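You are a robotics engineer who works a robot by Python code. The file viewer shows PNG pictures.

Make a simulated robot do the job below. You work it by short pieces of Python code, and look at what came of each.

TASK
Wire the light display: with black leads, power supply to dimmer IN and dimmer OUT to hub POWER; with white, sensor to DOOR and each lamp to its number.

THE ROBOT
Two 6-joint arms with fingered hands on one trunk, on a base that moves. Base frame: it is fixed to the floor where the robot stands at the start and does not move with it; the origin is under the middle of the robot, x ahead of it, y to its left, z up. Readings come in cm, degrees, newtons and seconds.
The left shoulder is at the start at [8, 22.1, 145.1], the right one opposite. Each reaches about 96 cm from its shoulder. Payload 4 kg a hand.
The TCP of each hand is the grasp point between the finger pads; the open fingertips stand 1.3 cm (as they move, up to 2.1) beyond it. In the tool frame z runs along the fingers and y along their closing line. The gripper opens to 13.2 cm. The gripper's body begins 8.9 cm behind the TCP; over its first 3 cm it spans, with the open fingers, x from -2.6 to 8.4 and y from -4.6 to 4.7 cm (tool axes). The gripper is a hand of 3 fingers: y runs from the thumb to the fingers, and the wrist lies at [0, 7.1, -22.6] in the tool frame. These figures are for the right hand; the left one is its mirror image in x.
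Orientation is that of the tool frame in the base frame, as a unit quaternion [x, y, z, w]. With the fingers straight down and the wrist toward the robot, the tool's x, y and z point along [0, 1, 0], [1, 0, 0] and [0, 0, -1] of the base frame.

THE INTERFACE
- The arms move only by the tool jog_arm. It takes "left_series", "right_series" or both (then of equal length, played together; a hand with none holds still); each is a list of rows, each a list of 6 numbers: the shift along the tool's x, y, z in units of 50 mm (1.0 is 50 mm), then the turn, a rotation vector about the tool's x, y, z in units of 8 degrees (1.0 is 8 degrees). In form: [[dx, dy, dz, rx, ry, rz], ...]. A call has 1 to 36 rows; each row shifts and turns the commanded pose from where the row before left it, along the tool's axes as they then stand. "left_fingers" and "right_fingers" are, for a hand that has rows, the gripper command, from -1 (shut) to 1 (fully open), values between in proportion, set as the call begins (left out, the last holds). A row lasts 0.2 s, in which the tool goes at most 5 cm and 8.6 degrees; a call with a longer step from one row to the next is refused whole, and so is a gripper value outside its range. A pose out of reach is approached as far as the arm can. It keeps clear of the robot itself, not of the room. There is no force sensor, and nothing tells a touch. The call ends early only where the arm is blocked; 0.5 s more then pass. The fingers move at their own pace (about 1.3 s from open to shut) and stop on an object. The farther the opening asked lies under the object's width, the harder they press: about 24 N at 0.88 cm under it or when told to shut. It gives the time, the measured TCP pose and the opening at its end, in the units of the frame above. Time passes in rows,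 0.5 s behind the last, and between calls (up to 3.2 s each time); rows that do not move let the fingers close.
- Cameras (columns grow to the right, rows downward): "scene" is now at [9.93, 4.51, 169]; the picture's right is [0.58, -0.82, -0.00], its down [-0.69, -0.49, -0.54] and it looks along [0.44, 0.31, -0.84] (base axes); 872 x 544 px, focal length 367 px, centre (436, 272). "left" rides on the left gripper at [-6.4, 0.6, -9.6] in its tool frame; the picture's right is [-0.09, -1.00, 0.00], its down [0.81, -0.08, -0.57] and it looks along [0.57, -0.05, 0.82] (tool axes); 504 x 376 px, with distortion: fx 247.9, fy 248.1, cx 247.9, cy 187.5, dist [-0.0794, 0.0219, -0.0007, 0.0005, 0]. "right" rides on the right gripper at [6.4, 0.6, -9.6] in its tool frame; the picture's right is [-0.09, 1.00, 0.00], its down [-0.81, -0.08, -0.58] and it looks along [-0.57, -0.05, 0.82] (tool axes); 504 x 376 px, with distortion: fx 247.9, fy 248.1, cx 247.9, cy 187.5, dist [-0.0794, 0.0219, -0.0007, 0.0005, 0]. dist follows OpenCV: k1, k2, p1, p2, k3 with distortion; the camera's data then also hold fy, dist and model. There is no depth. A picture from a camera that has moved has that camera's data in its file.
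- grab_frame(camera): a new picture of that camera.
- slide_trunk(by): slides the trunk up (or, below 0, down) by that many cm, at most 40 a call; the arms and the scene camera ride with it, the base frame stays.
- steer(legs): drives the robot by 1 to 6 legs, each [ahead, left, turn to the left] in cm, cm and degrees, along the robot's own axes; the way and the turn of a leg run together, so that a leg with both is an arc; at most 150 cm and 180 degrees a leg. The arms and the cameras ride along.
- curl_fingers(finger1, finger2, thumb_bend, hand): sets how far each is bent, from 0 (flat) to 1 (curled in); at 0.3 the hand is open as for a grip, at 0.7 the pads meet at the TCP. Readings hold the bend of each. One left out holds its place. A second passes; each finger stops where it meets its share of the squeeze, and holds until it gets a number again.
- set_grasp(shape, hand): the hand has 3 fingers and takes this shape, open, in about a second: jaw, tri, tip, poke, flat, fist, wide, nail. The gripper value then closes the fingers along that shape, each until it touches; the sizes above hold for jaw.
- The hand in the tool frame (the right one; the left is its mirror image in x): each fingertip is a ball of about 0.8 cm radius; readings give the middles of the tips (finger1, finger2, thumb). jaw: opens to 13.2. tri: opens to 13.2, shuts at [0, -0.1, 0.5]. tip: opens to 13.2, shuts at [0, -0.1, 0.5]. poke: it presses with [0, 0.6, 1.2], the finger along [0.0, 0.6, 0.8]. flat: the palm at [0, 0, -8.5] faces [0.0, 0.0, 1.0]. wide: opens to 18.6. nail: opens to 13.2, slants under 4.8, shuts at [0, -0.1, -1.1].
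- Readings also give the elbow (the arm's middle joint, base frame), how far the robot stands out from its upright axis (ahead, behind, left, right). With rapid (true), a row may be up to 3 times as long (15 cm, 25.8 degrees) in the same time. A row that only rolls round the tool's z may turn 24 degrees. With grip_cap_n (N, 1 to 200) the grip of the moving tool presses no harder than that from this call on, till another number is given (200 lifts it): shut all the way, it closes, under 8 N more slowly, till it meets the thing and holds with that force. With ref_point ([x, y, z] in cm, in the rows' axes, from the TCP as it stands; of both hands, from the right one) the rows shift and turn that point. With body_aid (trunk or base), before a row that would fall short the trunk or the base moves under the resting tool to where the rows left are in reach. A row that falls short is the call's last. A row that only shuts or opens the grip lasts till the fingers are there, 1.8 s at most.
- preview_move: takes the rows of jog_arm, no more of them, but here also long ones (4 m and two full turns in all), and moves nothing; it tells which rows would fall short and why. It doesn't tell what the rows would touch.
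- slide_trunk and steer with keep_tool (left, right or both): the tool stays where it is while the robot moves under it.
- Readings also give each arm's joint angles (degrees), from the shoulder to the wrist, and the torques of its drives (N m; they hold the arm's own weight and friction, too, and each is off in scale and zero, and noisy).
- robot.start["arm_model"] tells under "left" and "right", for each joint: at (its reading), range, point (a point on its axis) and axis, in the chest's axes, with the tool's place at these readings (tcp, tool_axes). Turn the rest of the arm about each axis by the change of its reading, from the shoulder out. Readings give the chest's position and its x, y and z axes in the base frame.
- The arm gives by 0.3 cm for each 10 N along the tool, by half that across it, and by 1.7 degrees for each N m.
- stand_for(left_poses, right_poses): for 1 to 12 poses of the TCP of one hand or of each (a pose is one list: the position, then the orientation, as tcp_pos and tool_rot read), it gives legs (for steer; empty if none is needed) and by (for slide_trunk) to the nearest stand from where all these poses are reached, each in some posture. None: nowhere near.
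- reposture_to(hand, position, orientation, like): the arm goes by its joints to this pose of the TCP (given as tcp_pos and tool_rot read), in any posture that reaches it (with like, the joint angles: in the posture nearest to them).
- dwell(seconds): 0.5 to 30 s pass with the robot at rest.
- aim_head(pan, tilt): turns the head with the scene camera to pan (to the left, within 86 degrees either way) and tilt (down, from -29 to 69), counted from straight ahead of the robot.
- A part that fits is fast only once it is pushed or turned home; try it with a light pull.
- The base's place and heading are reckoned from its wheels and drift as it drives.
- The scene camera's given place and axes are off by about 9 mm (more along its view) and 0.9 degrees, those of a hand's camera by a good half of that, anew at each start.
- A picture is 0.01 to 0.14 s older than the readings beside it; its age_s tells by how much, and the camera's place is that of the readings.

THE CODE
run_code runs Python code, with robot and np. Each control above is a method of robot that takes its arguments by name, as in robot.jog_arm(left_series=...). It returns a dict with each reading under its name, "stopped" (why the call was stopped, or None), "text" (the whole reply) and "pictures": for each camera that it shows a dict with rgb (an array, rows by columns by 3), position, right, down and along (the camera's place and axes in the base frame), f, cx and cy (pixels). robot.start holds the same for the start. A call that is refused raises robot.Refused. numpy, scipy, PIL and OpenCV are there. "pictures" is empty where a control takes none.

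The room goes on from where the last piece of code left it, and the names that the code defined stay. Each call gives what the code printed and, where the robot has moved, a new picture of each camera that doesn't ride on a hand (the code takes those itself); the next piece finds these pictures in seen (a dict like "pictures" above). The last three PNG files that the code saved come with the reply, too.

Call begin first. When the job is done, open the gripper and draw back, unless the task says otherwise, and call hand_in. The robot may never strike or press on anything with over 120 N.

Request:
begin()

```text
The code runs in /workdir/runs/start0.
time: 0.0
left_tcp_pos: [72.92, 22.05, 98.77]
left_tool_rot: [0.685, 0.686, 0.175, 0.174]
left_width: 13.21
left_shape: jaw
left_bend: [0.3, 0.3, 0.3]
left_fingertips: [[-1.18, 7.37, 0.53], [1.2, 7.42, 0.55], [0.02, -7.47, 0.45]]
left_joint angles: [0.0, 37.2, 0.0, 66.9, 0.0, -115.3, 0.0]
left_joint torques: [0.08, 21.19, -0.99, 8.05, -0.1, -0.12, 0.05]
left_elbow: [33.78, 21.92, 117.75]
right_tcp_pos: [67.74, -7.57, 98.61]
right_tool_rot: [0.707, 0.707, -0.001, 0.0]
right_width: 13.18
right_shape: jaw
right_bend: [0.3, 0.3, 0.3]
right_fingertips: [[1.15, 7.4, 0.57], [-1.21, 7.37, 0.45], [-0.09, -7.53, 0.41]]
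right_joint angles: [-12.3, 66.0, 0.0, 10.0, 8.6, -115.0, 13.2]
right_joint torques: [-1.16, 23.7, 0.22, 5.69, 0.02, -0.31, -0.05]
right_elbow: [42.99, -14.6, 133.26]
trunk travel left (down, up): [-70.4, 13.6]
robot x, y, heading: [-0.11, 0.3, -0.1]
stands out: [81.1, 29.0, 29.3, 30.5]
chest position: [0.59, 0.03, 144.99]
chest axes: [[1.0, 0.0, -0.004], [0.0, 1.0, -0.0005], [0.004, 0.0005, 1.0]]
head pan, tilt: [35.3, 57.2]
at 0 s; pictures: scene
```

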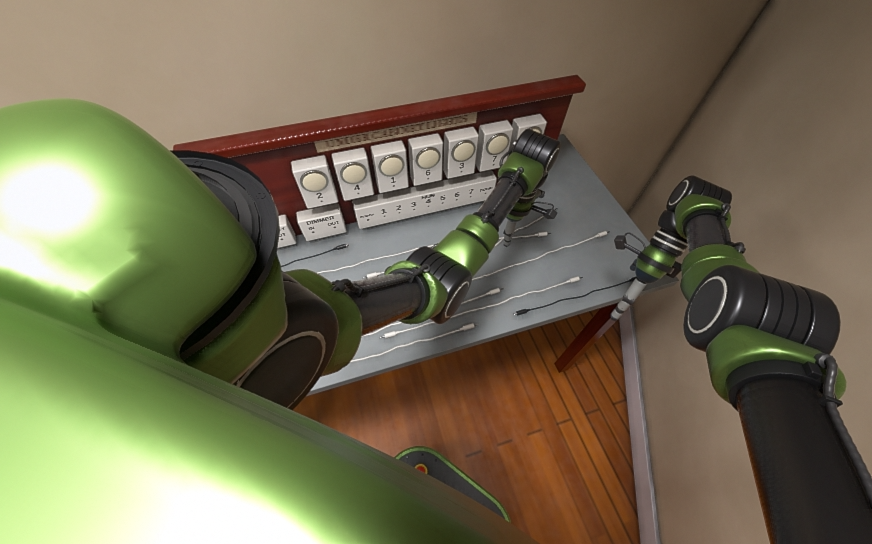

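```python
import numpy as np, json
from PIL import Image
s=robot.start
print(s.keys())
print(s['text'])
print(json.dumps(s['arm_model'],default=lambda o: np.asarray(o).tolist()))
for c in ['left','right']:
    r=robot.grab_frame(camera=c)
    p=r['pictures'][c]
    print({k:v for k,v in p.items() if k!='rgb'})
    Image.fromarray(p['rgb']).resize((1008,752),Image.LANCZOS).save(c+'.png')
p=s['pictures']['scene']
print({k:v for k,v in p.items() if k!='rgb'})
Image.fromarray(p['rgb']).crop((240,60,680,400)).resize((1320,1020),Image.LANCZOS).save('s.png')
```

```text
dict_keys(['stopped', 'text', 'time', 'left_tcp_pos', 'left_tool_rot', 'left_width', 'left_shape', 'left_bend', 'left_fingertips', 'left_joint angles', 'left_joint torques', 'left_elbow', 'right_tcp_pos', 'right_tool_rot', 'right_width', 'right_shape', 'right_bend', 'right_fingertips', 'right_joint angles', 'right_joint torques', 'right_elbow', 'trunk travel left (down, up)', 'robot x, y, heading', 'stands out', 'chest position', 'chest axes', 'head pan, tilt', 'pictures', 'arm_model'])
time: 0.0
left_tcp_pos: [72.92, 22.05, 98.77]
left_tool_rot: [0.685, 0.686, 0.175, 0.174]
left_width: 13.21
left_shape: jaw
left_bend: [0.3, 0.3, 0.3]
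left_fingertips: [[-1.18, 7.37, 0.53], [1.2, 7.42, 0.55], [0.02, -7.47, 0.45]]
left_joint angles: [0.0, 37.2, 0.0, 66.9, 0.0, -115.3, 0.0]
left_joint torques: [0.08, 21.19, -0.99, 8.05, -0.1, -0.12, 0.05]
left_elbow: [33.78, 21.92, 117.75]
right_tcp_pos: [67.74, -7.57, 98.61]
right_tool_rot: [0.707, 0.707, -0.001, 0.0]
right_width: 13.18
right_shape: jaw
right_bend: [0.3, 0.3, 0.3]
right_fingertips: [[1.15, 7.4, 0.57], [-1.21, 7.37, 0.45], [-0.09, -7.53, 0.41]]
right_joint angles: [-12.3, 66.0, 0.0, 10.0, 8.6, -115.0, 13.2]
right_joint torques: [-1.16, 23.7, 0.22, 5.69, 0.02, -0.31, -0.05]
right_elbow: [42.99, -14.6, 133.26]
trunk travel left (down, up): [-70.4, 13.6]
robot x, y, heading: [-0.11, 0.3, -0.1]
stands out: [81.1, 29.0, 29.3, 30.5]
chest position: [0.59, 0.03, 144.99]
chest axes: [[1.0, 0.0, -0.004], [0.0, 1.0, -0.0005], [0.004, 0.0005, 1.0]]
head pan, tilt: [35.3, 57.2]
{"left": {"at": [0.0, 37.16, 0.0, 66.92, 0.0, -115.27, 0.0], "range": [[-107.0, 107.0], [-66.0, 124.0], [0.0, 0.0], [2.0, 147.0], [-164.0, 164.0], [-115.0, 115.0], [-172.0, 172.0]], "point": [[7.38, 22.01, 10.41], [7.42, 22.02, 0.05], [14.26, 22.02, -8.88], [33.21, 22.03, -27.43], [44.75, 22.03, -28.41], [67.29, 22.03, -22.66], [65.96, 22.03, -29.53]], "axis": [[-0.004, -0.0005, 1.0], [0.0, -1.0, -0.0005], [0.0, 0.0, 0.0], [0.0, -1.0, -0.0005], [-0.969, 0.0001, -0.2472], [0.0, -1.0, -0.0004], [0.1901, -0.0004, 0.9818]], "slides": [false, false, false, false, false, false, false], "tcp": [72.06, 22.04, -45.82], "tool_axes": [[-0.0001, 1.0, 0.0004], [0.8743, -0.0001, 0.4854], [0.4854, 0.0004, -0.8743]]}, "right": {"at": [-12.28, 66.01, 0.0, 9.98, 8.64, -114.97, 13.16], "range": [[-107.0, 107.0], [-66.0, 124.0], [0.0, 0.0], [2.0, 147.0], [-164.0, 164.0], [-115.0, 115.0], [-172.0, 172.0]], "point":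 [[7.38, -22.15, 10.39], [7.42, -22.15, 0.03], [17.48, -19.96, -4.5], [42.45, -14.53, -11.6], [51.96, -12.47, -17.89], [74.03, -7.67, -23.43], [69.56, -7.66, -28.82]], "axis": [[0.004, 0.0005, -1.0], [0.2126, -0.9771, 0.0004], [0.0, 0.0, 0.0], [0.2126, -0.9771, 0.0004], [0.949, 0.2064, -0.2381], [0.1753, -0.9737, -0.1455], [-0.638, 0.0002, -0.77]], "slides": [false, false, false, false, false, false, false], "tcp": [67.1, -7.66, -46.04], "tool_axes": [[0.0, 1.0, 0.0003], [1.0, 0.0, 0.0062], [0.0062, 0.0003, -1.0]]}}
{'position': array([ 68.83,  15.65, 107.44]), 'right': array([-0.874 , -0.0933, -0.4768]), 'down': array([-0.3425,  0.8143,  0.4685]), 'along': array([ 0.3445,  0.5728, -0.7437]), 'f': 247.9, 'cx': 247.9, 'cy': 187.5, 'fy': 248.1, 'dist': array([-0.0794,  0.0219, -0.0007,  0.0005,  0.    ]), 'model': 'radial', 'age_s': 0.045}
{'position': array([ 68.43,  -1.25, 108.24]), 'right': array([ 0.9956, -0.0933, -0.001 ]), 'down': array([-0.0758, -0.8149,  0.5747]), 'along': array([-0.0543, -0.5721, -0.8184]), 'f': 247.9, 'cx': 247.9, 'cy': 187.5, 'fy': 248.1, 'dist': array([-0.0794,  0.0219, -0.0007,  0.0005,  0.    ]), 'model': 'radial', 'age_s': 0.038}
{'position': array([  9.93,   4.51, 169.  ]), 'right': array([ 0.578 , -0.816 , -0.0019]), 'down': array([-0.6883, -0.4862, -0.5384]), 'along': array([ 0.4384,  0.3125, -0.8427]), 'f': 366.9, 'cx': 436.0, 'cy': 272.0, 'age_s': 0.037}
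at 0 s; pictures: left.png, right.png, s.png
```

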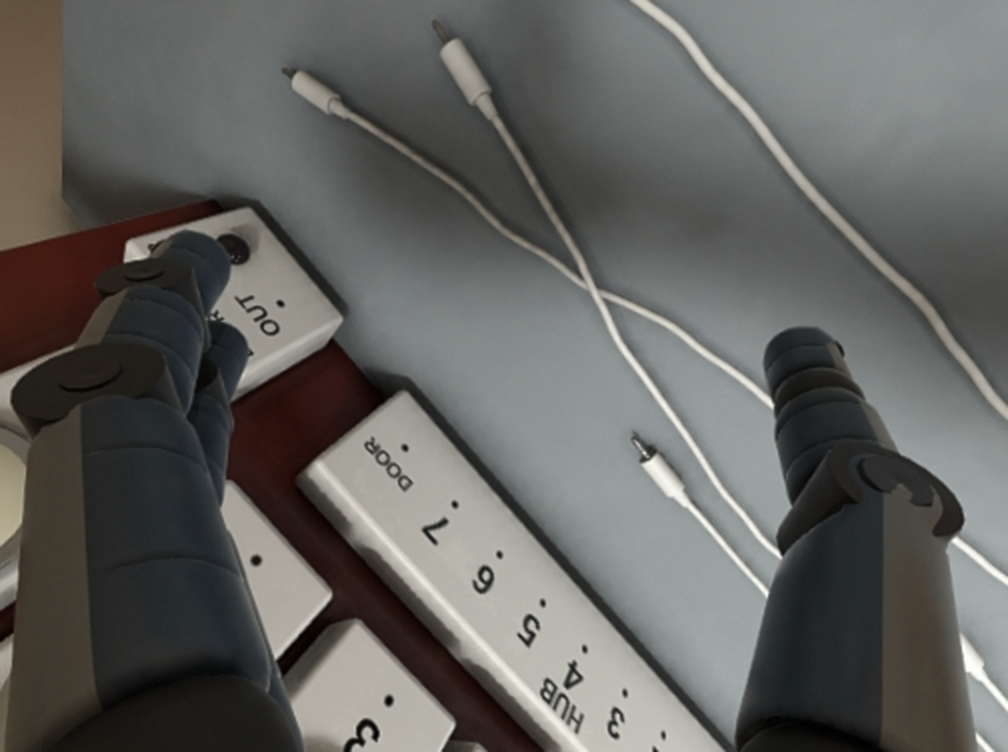

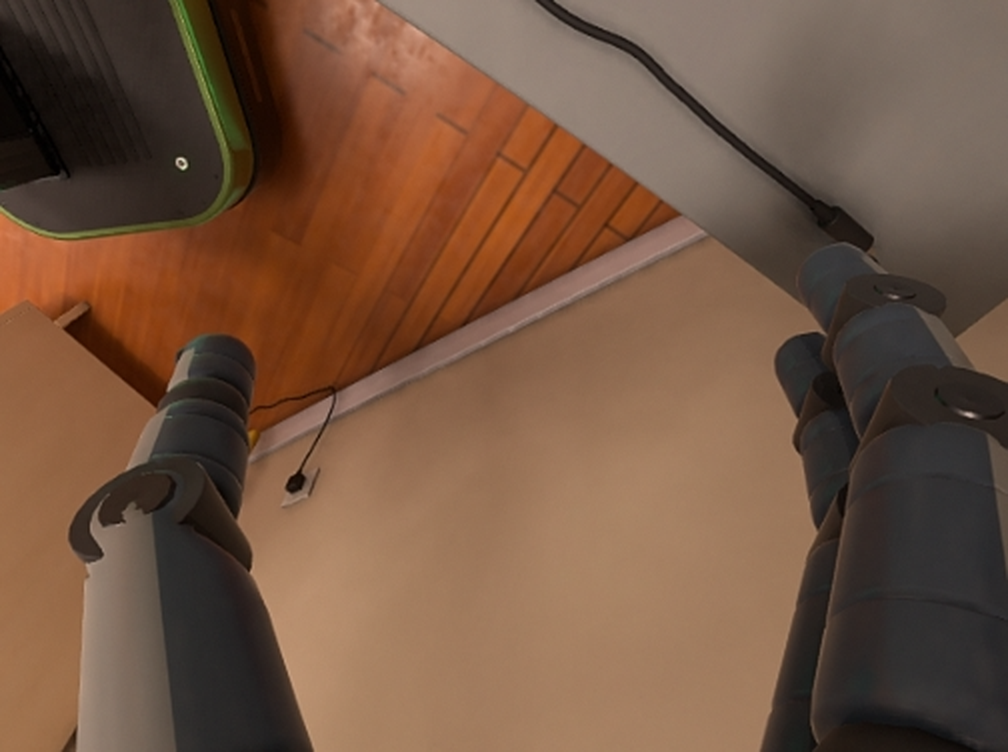

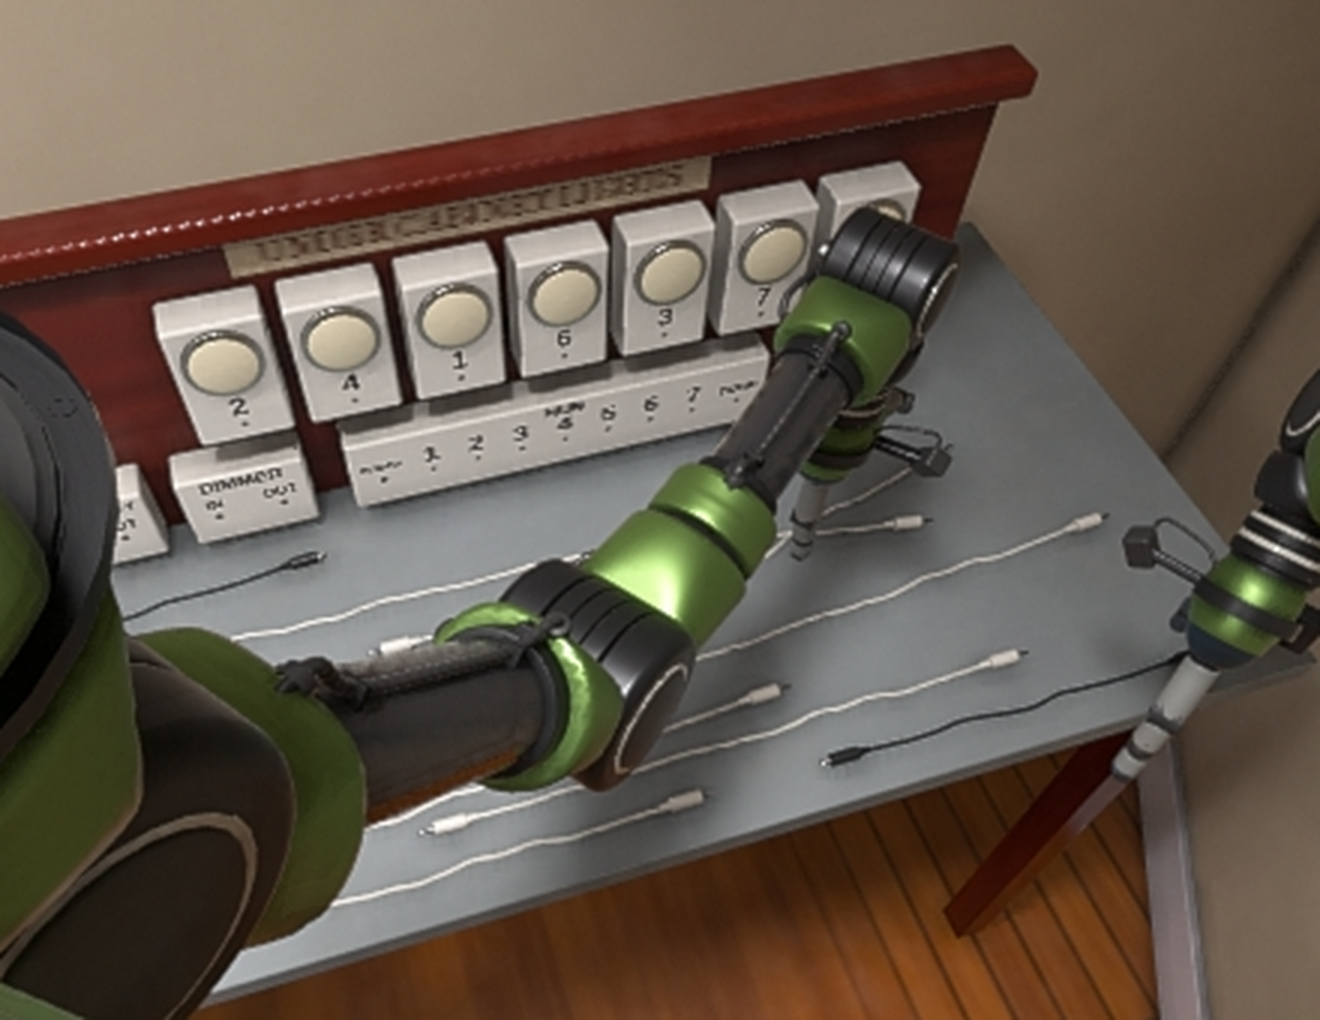

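```python
import time, os
print(os.getcwd())
ims=[]
for pan,tilt in [(0,45),(-60,50),(80,45),(-86,69)]:
    r=robot.aim_head(pan=pan,tilt=tilt)
    print(r['time'], r['pictures'].keys())
    p=r['pictures'].get('scene') or robot.grab_frame(camera='scene')['pictures']['scene']
    print({k:v for k,v in p.items() if k!='rgb'})
    ims.append(p['rgb'])
Image.fromarray(np.vstack([np.hstack(ims[:2]),np.hstack(ims[2:])])).save('look.png')
r=robot.aim_head(pan=35,tilt=57)
```

```text
/workdir/runs/start0
1.4 dict_keys([])
{'position': array([1.272e+01, 7.000e-02, 1.708e+02]), 'right': array([-1.e-03, -1.e+00,  5.e-04]), 'down': array([-7.088e-01,  4.000e-04, -7.054e-01]), 'along': array([ 0.7054, -0.001 , -0.7088]), 'f': 366.9, 'cx': 436.0, 'cy': 272.0, 'age_s': 0.015}
3.1 dict_keys([])
{'position': array([  7.93,  -7.31, 170.03]), 'right': array([-0.8662, -0.4997,  0.0037]), 'down': array([-0.3857,  0.6639, -0.6407]), 'along': array([ 0.3178, -0.5564, -0.7678]), 'f': 366.9, 'cx': 436.0, 'cy': 272.0, 'age_s': 0.018}
5.7 dict_keys([])
{'position': array([  5.25,   8.98, 170.81]), 'right': array([ 0.9848, -0.1738, -0.0038]), 'down': array([-0.1256, -0.6963, -0.7067]), 'along': array([ 0.1201,  0.6964, -0.7075]), 'f': 366.9, 'cx': 436.0, 'cy': 272.0, 'age_s': 0.019}
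8.7 dict_keys([])
{'position': array([  4.09,  -5.96, 167.64]), 'right': array([-0.9975, -0.0704,  0.004 ]), 'down': array([-0.0671,  0.9298, -0.3618]), 'along': array([ 0.0218, -0.3612, -0.9322]), 'f': 366.9, 'cx': 436.0, 'cy': 272.0, 'age_s': 0.02}
at 11 s; pictures: scene, look.png
```

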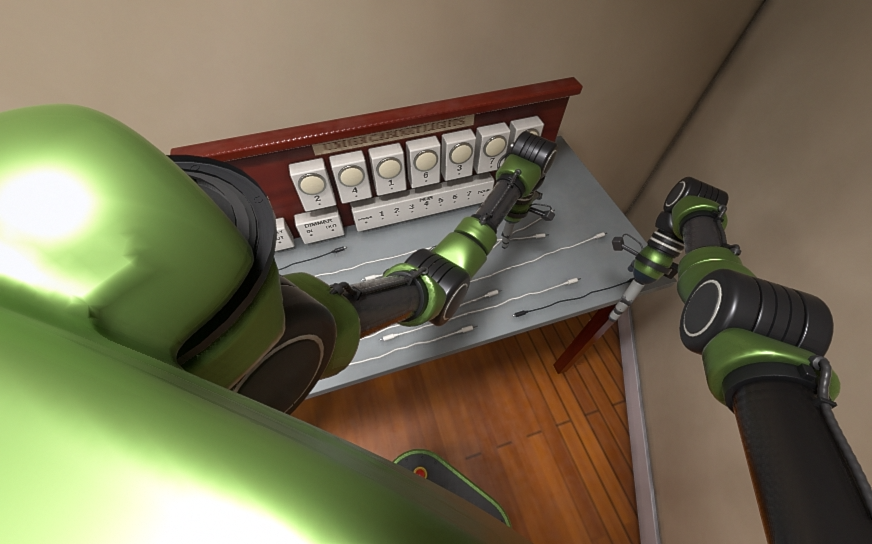

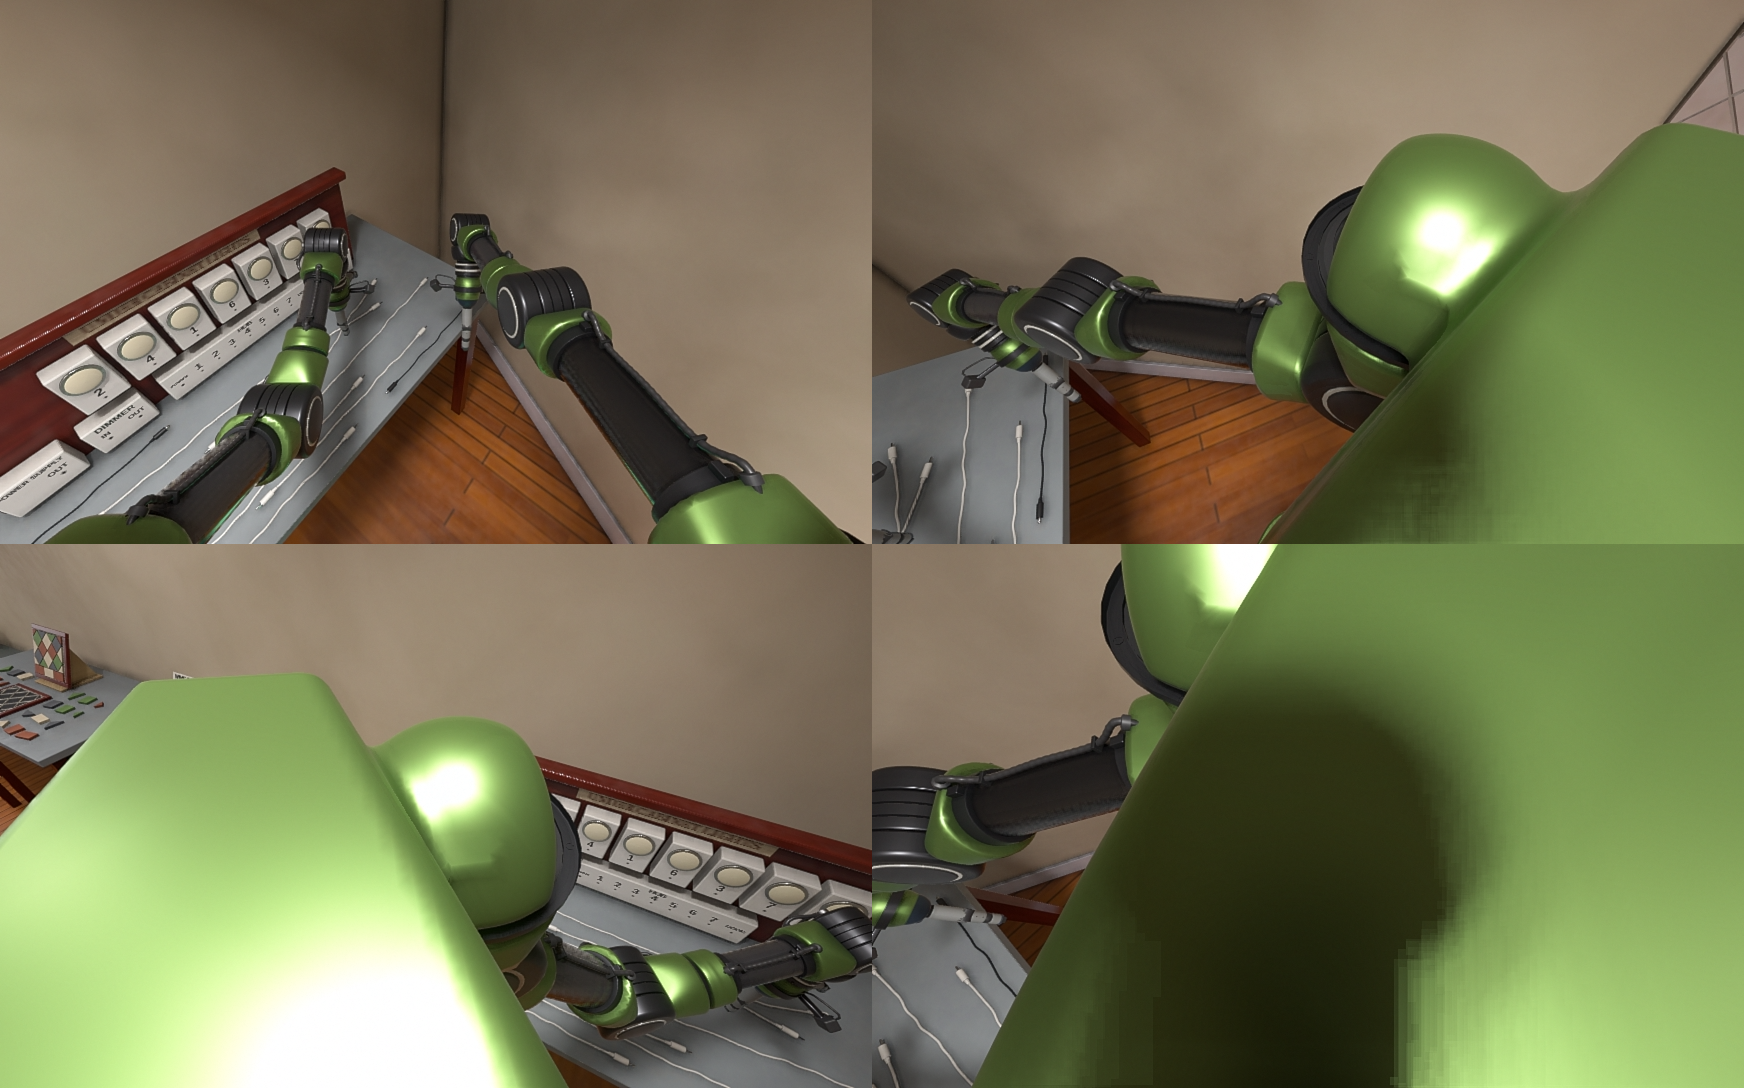

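```python
import cv2
from scipy.spatial.transform import Rotation as Rot
np.set_printoptions(precision=3,suppress=True,linewidth=160)
def KD(p):
    K=np.array([[p['f'],0,p['cx']],[0,p.get('fy',p['f']),p['cy']],[0,0,1.]])
    return K,np.array(p.get('dist',np.zeros(5)),float)
def camR(p): return np.array([p['right'],p['down'],p['along']]).T
def ray(p,uv):
    K,D=KD(p)
    n=cv2.undistortPointsIter(np.array([[uv]],float),K,D,None,None,(3,50,1e-10))[0,0]
    d=camR(p)@np.array([n[0],n[1],1.]); return np.array(p['position'],float),d/np.linalg.norm(d)
def proj(p,X):
    X=np.atleast_2d(X); K,D=KD(p)
    Xc=(X-p['position'])@camR(p)
    return cv2.projectPoints(Xc.astype(float),np.zeros(3),np.zeros(3),K,D)[0][:,0]
def onz(p,uv,z):
    o,d=ray(p,uv); return o+d*(z-o[2])/d[2]
def tri(obs):
    A=np.zeros((3,3));b=np.zeros(3);rs=[]
    for p,uv in obs:
        o,d=ray(p,uv);M=np.eye(3)-np.outer(d,d);A+=M;b+=M@o;rs.append((o,M))
    X=np.linalg.solve(A,b)
    return X,[float(np.linalg.norm(M@(X-o))) for o,M in rs]
def grab(c): return robot.grab_frame(camera=c)['pictures'][c]
S0=robot.start['pictures']['scene']; L0=grab('left')
sc=lambda x,y:(240+x/3,60+y/3)
print('plug tip',tri([(S0,sc(930,521)),(L0,(218.5,10))]))
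print('hub 7',tri([(S0,sc(695,409)),(L0,(227.5,252.5))]))
print('hub 6',tri([(S0,sc(652,419)),(L0,(250,277.5))]))
print('hub 3',tri([(S0,sc(523,448)),(L0,(312.5,346.5))]))
print('lamp 3',tri([(S0,sc(667,335)),(L0,(194.5,350.5))]))
print('lamp 7',tri([(S0,sc(762,314)),(L0,(128,280))]))
```

```text
plug tip (array([82.339, 15.607, 86.965]), [0.5303274147262602, 0.5303274147262765])
hub 7 (array([79.239, 40.834, 89.114]), [0.1352070821839871, 0.1352070821839741])
hub 6 (array([75.688, 43.578, 89.054]), [0.15631735996537466, 0.1563173599653568])
hub 3 (array([65.079, 51.437, 89.224]), [0.2869664736100041, 0.2869664736099883])
lamp 3 (array([76.153, 42.894, 99.929]), [0.08493804455704242, 0.08493804455705915])
lamp 7 (array([83.913, 37.427, 99.731]), [0.07370762912945354, 0.07370762912944366])
at 11 s; pictures: none, as the robot has not moved
```

```python
a=np.radians(53.2); Rt=np.array([[np.cos(a),-np.sin(a),0],[np.sin(a),np.cos(a),0],[0,0,1]])
T=lambda X:Rt.T@X
for nm,uv,z in [('edge1',(310,394),86),('edge2',(676,279),86),('backright',(563,134),86),('base1',(636,480),0),('base2',(622,340),0),('basefront',(410,447),25),('leg',(561,372),0),('top',(583,80),118),('top l',(176,147),118)]:
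    print(nm,T(onz(S0,uv,z)))
AM=robot.start['arm_model']
def fk(hand,q):
    m=AM[hand]; R=np.eye(3); t=np.zeros(3); pts=[]
    for i in range(7):
        ax=np.array(m['axis'][i],float); pt=np.array(m['point'][i],float)
        pts.append(R@pt+t)
        if np.linalg.norm(ax)<.5: continue
        Ri=Rot.from_rotvec(ax/np.linalg.norm(ax)*np.radians(q[i]-m['at'][i])).as_matrix()
        t=t+R@(pt-Ri@pt); R=R@Ri
    Ra=Rot.from_matrix(np.array(m['tool_axes']).T).as_matrix()
    return R@np.array(m['tcp'])+t,R@Ra,np.array(pts)
print(fk('right',AM['right']['at']))
print(fk('right',[0]*7)); print(fk('left',[0]*7))
r=robot.set_grasp(shape='tip',hand='right'); print(r['right_fingertips'],r['right_width'],r['right_bend'])
r=robot.jog_arm(right_series=[[0]*6]*8,right_fingers=-0.8); print(r['right_fingertips'],r['right_width'],r['right_bend'])
a1=grab('right')['rgb']
r=robot.set_grasp(shape='nail',hand='right'); print(r['right_fingertips'],r['right_width'],r['right_bend'])
r=robot.jog_arm(right_series=[[0]*6]*8,right_fingers=-0.8); print(r['right_fingertips'],r['right_width'],r['right_bend'])
a2=grab('right')['rgb']
r=robot.set_grasp(shape='tri',hand='right'); print(r['right_fingertips'],r['right_width'],r['right_bend'])
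r=robot.jog_arm(right_series=[[0]*6]*8,right_fingers=-0.8); print(r['right_fingertips'],r['right_width'],r['right_bend'])
a3=grab('right')['rgb']
r=robot.set_grasp(shape='jaw',hand='right'); print(r['right_fingertips'],r['right_width'],r['right_bend'])
r=robot.jog_arm(right_series=[[0]*6]*8,right_fingers=-0.8); print(r['right_fingertips'],r['right_width'],r['right_bend'])
a4=grab('right')['rgb']
Image.fromarray(np.vstack([np.hstack([a1,a2]),np.hstack([a3,a4])])).resize((1512,1128),Image.LANCZOS).save('shapes.png')
print(r['text'])
```

```text
edge1 [38.154 15.022 86.   ]
edge2 [ 38.381 -81.172  86.   ]
backright [101.26  -81.793  86.   ]
base1 [ -6.48  -83.979   0.   ]
base2 [  46.918 -112.388    0.   ]
basefront [29.503 -1.641 25.   ]
leg [ 41.941 -76.466   0.   ]
top [ 83.036 -67.091 118.   ]
top l [ 87.356  27.46  118.   ]
(array([ 67.1 ,  -7.66, -46.04]), array([[-0.   ,  1.   ,  0.006],
       [ 1.   , -0.   ,  0.   ],
       [ 0.   ,  0.006, -1.   ]]), array([[  7.38, -22.15,  10.39],
       [  7.42, -22.15,   0.03],
       [ 17.48, -19.96,  -4.5 ],
       [ 42.45, -14.53, -11.6 ],
       [ 51.96, -12.47, -17.89],
       [ 74.03,  -7.67, -23.43],
       [ 69.56,  -7.66, -28.82]]))
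(array([ 16.895, -22.105, -93.464]), array([[ 0.   ,  0.763,  0.646],
       [ 1.   , -0.   ,  0.   ],
       [ 0.001,  0.646, -0.763]]), array([[  7.38 , -22.15 ,  10.39 ],
       [  7.419, -22.15 ,   0.03 ],
       [  7.466, -22.141, -11.218],
       [ 11.368, -22.13 , -37.451],
       [  7.621, -22.131, -48.415],
       [  7.713, -22.12 , -71.67 ],
       [  7.741, -22.108, -78.672]]))
(array([ 16.884,  22.068, -93.439]), array([[-0.   ,  0.763,  0.646],
       [ 1.   , -0.   ,  0.001],
       [ 0.001,  0.646, -0.763]]), array([[  7.38 ,  22.01 ,  10.41 ],
       [  7.42 ,  22.02 ,   0.05 ],
       [  7.477,  22.021, -11.198],
       [ 11.374,  22.035, -37.429],
       [  7.616,  22.04 , -48.383],
       [  7.71 ,  22.054, -71.645],
       [  7.739,  22.055, -78.643]]))
[[1.15, 7.4, 0.57], [-1.21, 7.37, 0.45], [-0.09, -7.53, 0.41]] 13.18 [0.3, 0.3, 0.3]
[[1.26, 1.38, 0.48], [-1.25, 1.41, 0.46], [-0.03, -1.51, 0.42]] 1.37 [0.66, 0.66, 0.66]
[[1.19, 7.11, 0.6], [-1.23, 7.1, 0.56], [0.05, -7.27, 0.46]] 13.21 [0.31, 0.31, 0.3]
[[1.22, 1.4, -1.11], [-1.24, 1.4, -1.07], [-0.02, -1.63, -1.17]] 1.31 [0.71, 0.71, 0.52]
[[1.2, 7.06, 0.63], [-1.18, 6.98, 0.62], [0.1, -7.01, 0.53]] 12.86 [0.32, 0.32, 0.31]
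[[1.24, 1.38, 0.47], [-1.23, 1.41, 0.51], [-0.01, -1.51, 0.43]] 1.19 [0.66, 0.66, 0.66]
[[1.19, 7.28, 0.58], [-1.21, 7.19, 0.61], [0.01, -7.35, 0.51]] 13.2 [0.31, 0.31, 0.29]
[[1.23, 1.33, 0.41], [-1.2, 1.4, 0.53], [-0.03, -1.51, 0.41]] 1.2 [0.66, 0.66, 0.66]
time: 30.5
left_tcp_pos: [72.91, 22.04, 98.75]
left_tool_rot: [0.685, 0.686, 0.174, 0.173]
left_width: 13.21
left_shape: jaw
left_bend: [0.3, 0.3, 0.3]
left_fingertips: [[-1.18, 7.37, 0.53], [1.2, 7.42, 0.55], [0.02, -7.47, 0.45]]
left_joint angles: [0.0, 37.2, 0.0, 66.8, 0.0, -115.3, 0.0]
left_joint torques: [0.07, 21.35, -1.03, 8.14, -0.1, -0.13, 0.03]
left_elbow: [33.78, 21.92, 117.75]
right_tcp_pos: [67.73, -7.57, 98.61]
right_tool_rot: [0.707, 0.707, -0.001, 0.0]
right_width: 1.2
right_shape: jaw
right_bend: [0.66, 0.66, 0.66]
right_fingertips: [[1.23, 1.33, 0.41], [-1.2, 1.4, 0.53], [-0.03, -1.51, 0.41]]
right_joint angles: [-12.3, 65.4, 0.0, 11.3, 8.7, -115.7, 13.3]
right_joint torques: [-1.25, 23.62, 0.1, 5.65, -0.02, -0.29, 0.02]
right_elbow: [43.15, -14.27, 133.06]
right joints allow a turn about the tool's z of: [10.0, -40.0]
trunk travel left (down, up): [-70.4, 13.6]
robot x, y, heading: [-0.11, 0.3, -0.1]
stands out: [81.1, 29.0, 29.3, 30.5]
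chest position: [0.59, 0.03, 144.99]
chest axes: [[1.0, 0.0, -0.004], [0.0, 1.0, -0.0005], [0.004, 0.0005, 1.0]]
head pan, tilt: [34.9, 56.9]
at 30 s; pictures: scene, shapes.png
```

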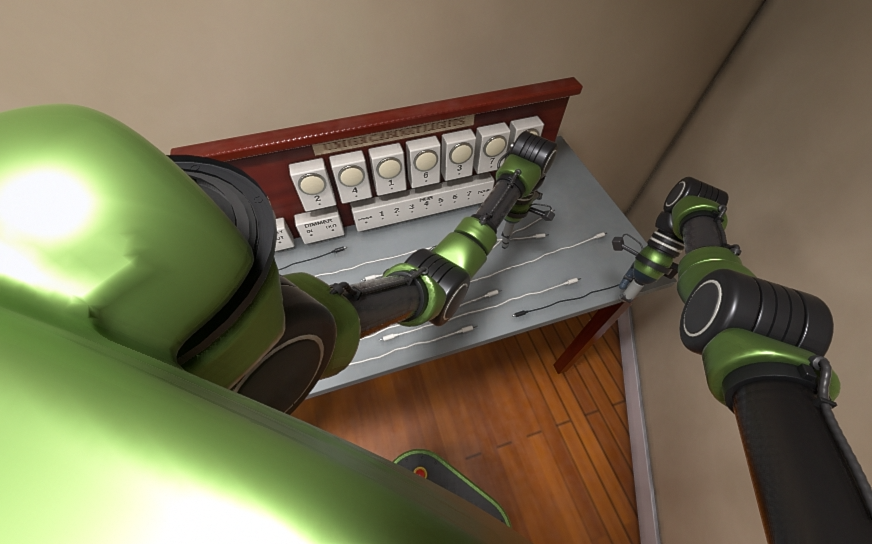

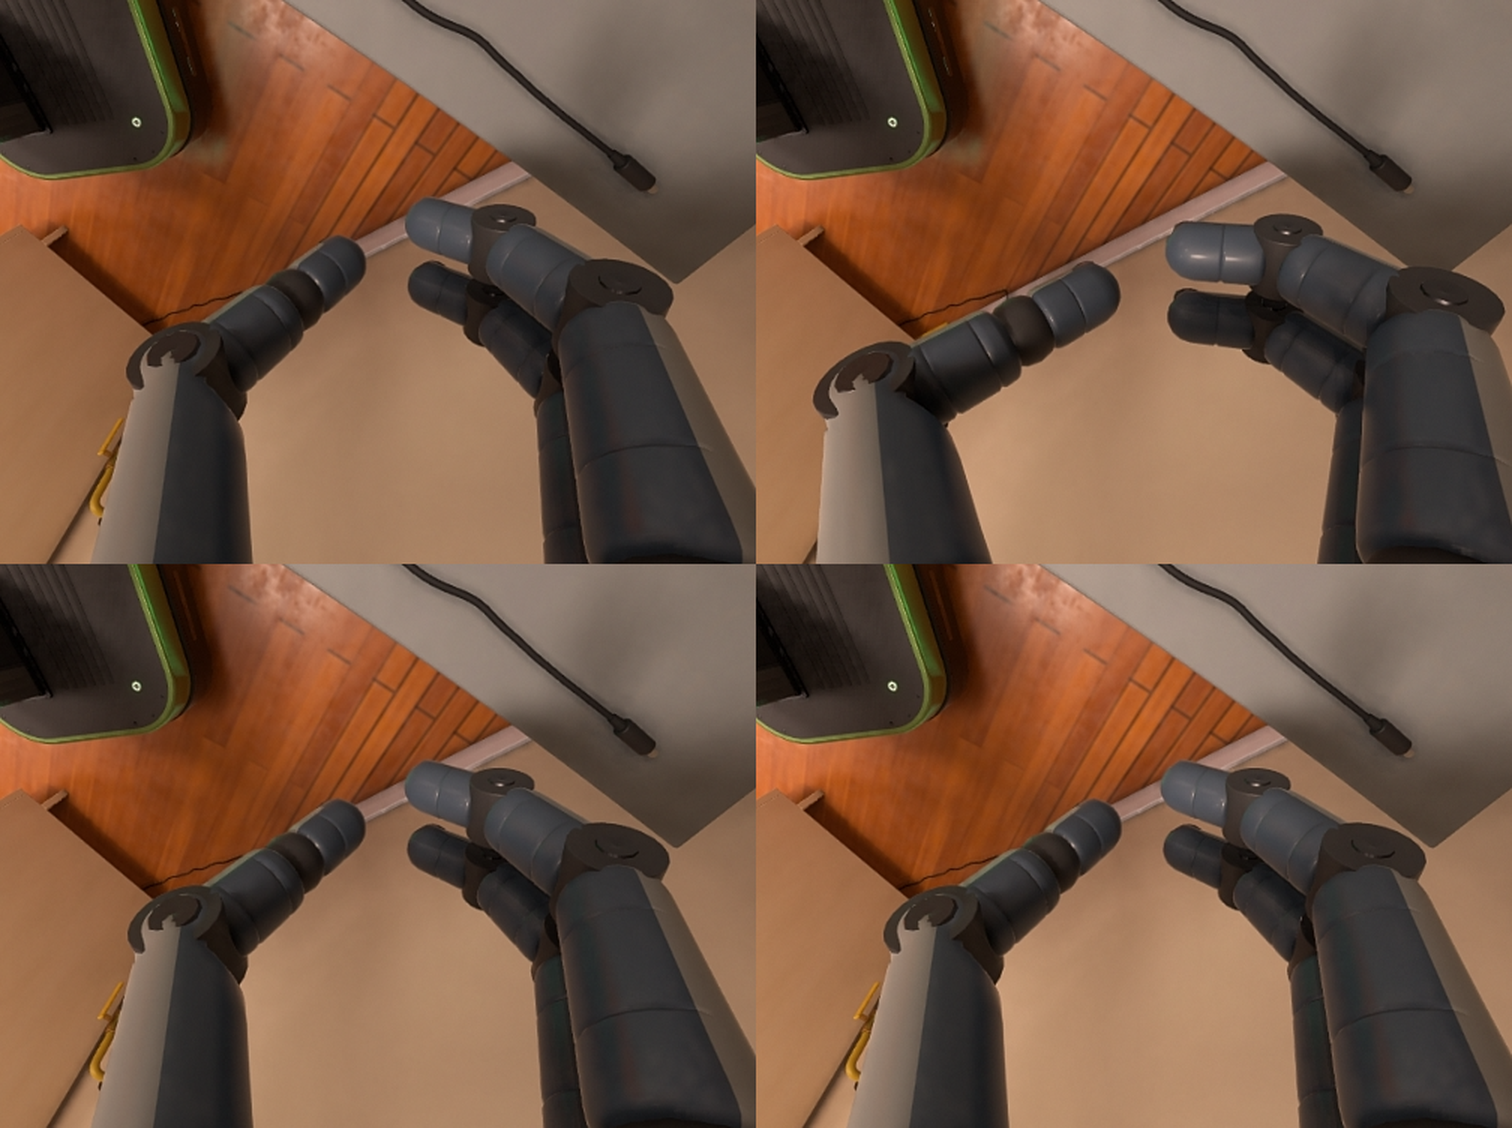

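```python
from scipy.optimize import least_squares
IDX=[0,1,3,4,5,6]
def ik(hand,p,R,q0):
    rg=np.array(AM[hand]['range'],float)[IDX]
    def f(x):
        q=np.zeros(7);q[IDX]=x
        pp,RR,_=fk(hand,q)
        return np.r_[pp-p,20*Rot.from_matrix(RR@R.T).as_rotvec()]
    x0=np.clip(np.array(q0,float)[IDX],rg[:,0]+.1,rg[:,1]-.1)
    s=least_squares(f,x0,bounds=(rg[:,0],rg[:,1]),max_nfev=60)
    q=np.zeros(7);q[IDX]=s.x
    return q,np.linalg.norm(s.fun)
def Rdown(psi):  # tool x at heading psi, z down
    c,s=np.cos(np.radians(psi)),np.sin(np.radians(psi))
    x=np.array([c,s,0]);z=np.array([0,0,-1.]);return np.array([x,np.cross(z,x),z]).T
for cz in [145,157]:
  print('chest',cz)
  for nm,p,psi,q7 in [('ins',(70,0,89),180,90),('ins',(70,35,89),180,90),('ins',(70,-35,89),180,90),('ins lamp',(70,-35,100),180,90),('ins lamp',(70,25,100),180,90),('pickL',(35,40,86),270,160),('pickL',(60,30,86),270,160),('pickL',(45,-10,86),270,160),('pickR',(35,-40,86),90,0),('pickR',(60,-30,86),90,0),('pickR',(45,0,86),90,0)]:
    out=[]
    for q0 in [[0,30,0,60,0,-90,q7],[0,30,0,60,0,-90,-q7],[0,30,0,60,160,90,q7-180],[0,30,0,60,-160,90,q7-180]]:
        q,e=ik('right',np.array(p)-[0.6,0,cz],Rdown(psi),q0)
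        if e<.05: out.append(tuple(np.round(q[IDX]).astype(int).tolist()))
    print(nm,p,set(out))
```

```text
chest 145
ins (70, 0, 89) set()
ins (70, 35, 89) set()
ins (70, -35, 89) {(5, 45, 35, -41, -79, -88), (5, 45, 35, 139, 79, 92)}
ins lamp (70, -35, 100) {(5, 42, 59, 140, 95, 79), (5, 42, 59, -40, -95, -101)}
ins lamp (70, 25, 100) set()
pickL (35, 40, 86) set()
pickL (60, 30, 86) set()
pickL (45, -10, 86) {(-22, -9, 107, -16, -61, -155), (-22, -9, 107, 164, 61, 25)}
pickR (35, -40, 86) set()
pickR (60, -30, 86) set()
pickR (45, 0, 86) set()
chest 157
ins (70, 0, 89) set()
ins (70, 35, 89) set()
ins (70, -35, 89) set()
ins lamp (70, -35, 100) {(5, 46, 31, -41, -77, -86), (5, 46, 31, 139, 77, 94)}
ins lamp (70, 25, 100) set()
pickL (35, 40, 86) set()
pickL (60, 30, 86) set()
pickL (45, -10, 86) {(-22, -7, 84, -21, -42, -147), (-22, -7, 84, 159, 42, 33)}
pickR (35, -40, 86) {(28, 3, 74, -19, -113, -30)}
pickR (60, -30, 86) set()
pickR (45, 0, 86) {(-27, 24, 45, -162, 105, -154), (-27, 24, 45, 18, -105, 26)}
at 30 s; pictures: none, as the robot has not moved
```

```python
ST={}
def upd(r):
    for k,v in r.items():
        if k not in('pictures',): ST[k]=v
    if r.get('stopped'): print('STOPPED:',r['stopped'])
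    return r
def pose(h): return np.array(ST[h+'_tcp_pos'],float),Rot.from_quat(ST[h+'_tool_rot']).as_matrix()
def joints(h): return np.array(ST[h+'_joint angles'],float)
def chest(): return np.array(ST['chest position'],float),Rot.from_matrix(np.array(ST['chest axes']).T).as_matrix()
def fkw(h,q):
    c,Rc=chest();p,R,pts=fk(h,q);return c+Rc@p,Rc@R,pts@Rc.T+c
def ikw(h,p,R,q0=None):
    c,Rc=chest();return ik(h,Rc.T@(np.array(p)-c),Rc.T@R,joints(h) if q0 is None else q0)
def rows_from(p,R,poses):
    rows=[]
    for p1,R1 in poses:
        rows.append(list(R.T@(p1-p)/5.0)+list(np.degrees(Rot.from_matrix(R.T@R1).as_rotvec())/8.0));p,R=p1,R1
    return [[float(x) for x in r] for r in rows]
def interp(p,R,p1,R1,v=3.,w=7.):
    rv=Rot.from_matrix(R.T@R1).as_rotvec()
    n=int(max(1,np.ceil(np.linalg.norm(p1-p)/v),np.ceil(np.degrees(np.linalg.norm(rv))/w)))
    return [(p+(p1-p)*k/n,R@Rot.from_rotvec(rv*k/n).as_matrix()) for k in range(1,n+1)]
def play(h,rows,**kw):
    for i in range(0,len(rows),36):
        r=upd(robot.jog_arm(**{h+'_series':rows[i:i+36]},**kw))
        if r['stopped']: break
    return r
def jpath(h,q1,v=3.5,w=7.):
    q0=joints(h);q1=np.array(q1,float)
    n=4
    while True:
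        P=[fkw(h,q0+(q1-q0)*k/n)[:2] for k in range(n+1)]
        if all(np.linalg.norm(P[k+1][0]-P[k][0])<v and np.degrees(Rot.from_matrix(P[k][1].T@P[k+1][1]).magnitude())<w for k in range(n)): return P
        n+=2
def movej(h,q1,**kw):
    P=jpath(h,q1); return play(h,rows_from(*P[0],P[1:]),**kw)
upd(robot.slide_trunk(by=8))
for h,p,psi,q0 in [('right',(42,-24,112),180,[0,0,0,100,-40,-90,-100]),('left',(42,24,112),0,[0,0,0,100,40,-90,100])]:
    q,e=ikw(h,p,Rdown(psi),q0);print(h,q,e)
    P=jpath(h,q);print(np.array([np.r_[x[0],T(x[0])[:2]] for x in P[::2]]))
    globals()['qh_'+h]=q
```

```text
right [  -7.753   -2.671    0.     129.845  -46.692 -115.    -110.187] 3.018285737417777
[[ 67.602  -7.503 106.83   34.488 -58.625]
 [ 69.151  -7.941 105.119  35.064 -60.128]
 [ 69.821  -8.57  103.884  34.962 -61.042]
 [ 69.615  -9.424 103.079  34.155 -61.389]
 [ 68.565 -10.529 102.668  32.642 -61.209]
 [ 66.718 -11.9   102.633  30.437 -60.552]
 [ 64.134 -13.541 102.97   27.575 -59.466]
 [ 60.874 -15.444 103.689  24.098 -57.995]
 [ 56.999 -17.584 104.808  20.064 -56.174]
 [ 52.564 -19.923 106.35   15.534 -54.023]
 [ 47.616 -22.409 108.335  10.579 -51.552]
 [ 42.201 -24.981 110.776   5.276 -48.755]]
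left [ 64.6   -58.325   0.    147.     46.934 -42.033 172.   ] 23.254821520493508
[[ 72.533  22.197 106.925  61.223 -44.783]
 [ 71.157  26.147 104.669  63.561 -41.314]
 [ 69.178  29.877 102.616  65.363 -37.496]
 [ 66.642  33.293 100.755  66.579 -33.419]
 [ 63.615  36.306  99.076  67.178 -29.19 ]
 [ 60.182  38.837  97.575  67.148 -24.925]
 [ 56.446  40.82   96.254  66.499 -20.746]
 [ 52.524  42.211  95.125  65.263 -16.772]
 [ 48.541  42.988  94.204  63.499 -13.118]
 [ 44.625  43.154  93.516  61.286  -9.882]
 [ 40.902  42.743  93.09   58.727  -7.148]
 [ 37.487  41.814  92.961  55.938  -4.969]
 [ 34.476  40.454  93.164  53.045  -3.374]
 [ 31.945  38.768  93.736  50.179  -2.356]
 [ 29.939  36.883  94.711  47.467  -1.879]
 [ 28.471  34.931  96.115  45.025  -1.873]
 [ 27.521  33.05   97.969  42.95   -2.24 ]
 [ 27.035  31.368 100.282  41.312  -2.858]
 [ 26.929  30.001 103.052  40.154  -3.592]
 [ 27.091  29.043 106.262  39.484  -4.296]
 [ 27.391  28.558 109.885  39.275  -4.827]]
at 32 s; pictures: scene
```

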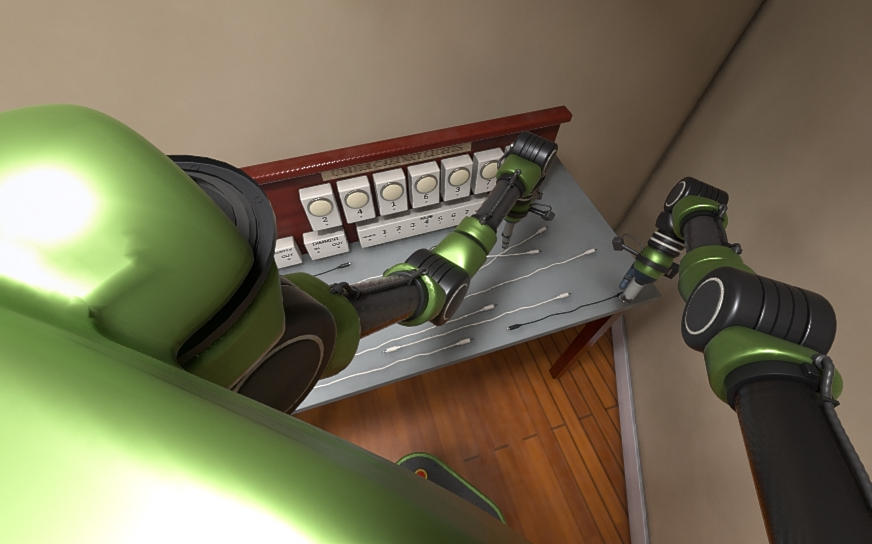

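```python
qh=np.array([0,-5,0,115,-40,-100,-105.])
for h in ['right','left']:
    P=jpath(h,qh);print(h);print(np.array([np.r_[x[0],T(x[0])[:2]] for x in P[::3]+[P[-1]]]));print(P[-1][1])
    print(robot.preview_move(**{h+'_series':rows_from(*P[0],P[1:])})['text'])
```

```text
right
[[ 67.602  -7.503 106.83   34.488 -58.625]
 [ 69.308  -9.402 102.594  33.989 -61.129]
 [ 68.865 -11.776  99.519  31.823 -62.197]
 [ 66.359 -14.634  97.537  28.032 -61.902]
 [ 62.016 -17.978  96.664  22.753 -60.427]
 [ 56.139 -21.775  97.023  16.193 -57.996]
 [ 49.042 -25.927  98.831   8.617 -54.8  ]
 [ 43.773 -28.803 100.967   3.158 -52.303]]
[[-0.995 -0.091  0.048]
 [-0.09   0.996  0.009]
 [-0.048  0.005 -0.999]]
every row is in reach
right fingertips at the last pose, as now bent (base frame): [[42.3, -27.7, 100.3], [44.7, -27.4, 100.5], [43.7, -30.4, 100.5]]
left
[[ 72.533  22.197 106.925  61.223 -44.783]
 [ 69.526  22.222 104.574  59.442 -42.36 ]
 [ 65.154  22.562 102.604  57.095 -38.656]
 [ 59.619  23.512 101.098  54.54  -33.654]
 [ 53.193  25.289 100.3    52.113 -27.445]
 [ 46.187  27.957 100.569  50.053 -20.236]
 [ 43.778  29.028 100.966  49.467 -17.666]]
[[ 0.995 -0.091  0.048]
 [-0.09  -0.996 -0.009]
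 [ 0.048  0.005 -0.999]]
every row is in reach
left fingertips at the last pose, as now bent (base frame): [[42.1, 21.7, 100.3], [44.5, 21.4, 100.4], [44.6, 36.4, 100.4]]
at 32 s; pictures: scene
```

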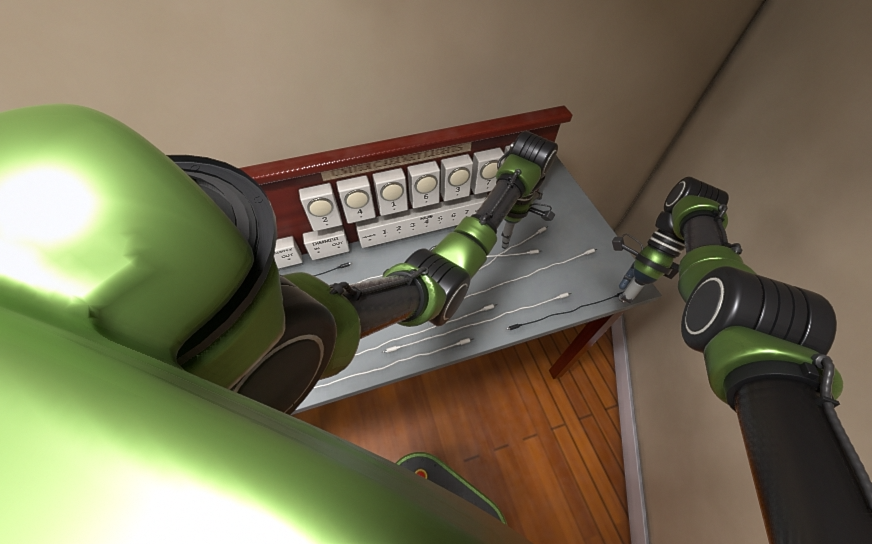

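```python
for h in ['right','left']:
    movej(h,qh); print(h,joints(h),pose(h)[0])
r=upd(robot.steer(legs=[[0,0,53.2],[4,-16,0]]))
r=upd(robot.aim_head(pan=0,tilt=55))
print(r['text'])
S1=grab('scene')
Image.fromarray(S1['rgb']).resize((1744,1088),Image.LANCZOS).save('s.png')
```

```text
right [  -0.1   -5.3    0.   115.5  -40.  -100.2 -105.1] [ 43.71 -28.79 100.97]
left [   0.1   -4.8    0.   114.7  -40.   -99.8 -105.1] [ 44.01  29.04 100.74]
time: 47.1
left_tcp_pos: [18.14, 46.34, 100.68]
left_tool_rot: [0.913, 0.408, 0.022, -0.007]
left_width: 13.21
left_shape: jaw
left_bend: [0.3, 0.3, 0.3]
left_fingertips: [[-1.18, 7.37, 0.53], [1.2, 7.42, 0.55], [0.02, -7.47, 0.45]]
left_joint angles: [0.2, -4.9, 0.0, 114.7, -39.9, -99.7, -105.1]
left_joint torques: [0.04, 7.41, -1.07, 7.98, -0.63, 0.1, 0.01]
left_elbow: [2.62, 13.51, 115.29]
right_tcp_pos: [64.48, 11.57, 100.84]
right_tool_rot: [-0.49, 0.871, 0.014, 0.019]
right_width: 1.2
right_shape: jaw
right_bend: [0.66, 0.66, 0.66]
right_fingertips: [[1.23, 1.33, 0.41], [-1.2, 1.4, 0.53], [-0.03, -1.51, 0.41]]
right_joint angles: [-0.1, -5.2, 0.0, 115.4, -40.0, -100.2, -105.2]
right_joint torques: [-1.15, 6.95, 0.39, 6.36, -0.63, 0.27, 0.02]
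right_elbow: [37.79, -12.55, 115.22]
trunk travel left (down, up): [-78.3, 5.7]
robot x, y, heading: [15.14, -6.1, 53.6]
stands out: [47.7, 29.0, 37.7, 34.9]
chest position: [15.34, -5.95, 153.07]
chest axes: [[0.5964, 0.8026, -0.0016], [-0.8027, 0.5964, 0.0], [0.001, 0.0013, 1.0]]
head pan, tilt: [0.0, 54.9]
at 47 s; pictures: scene, s.png
```

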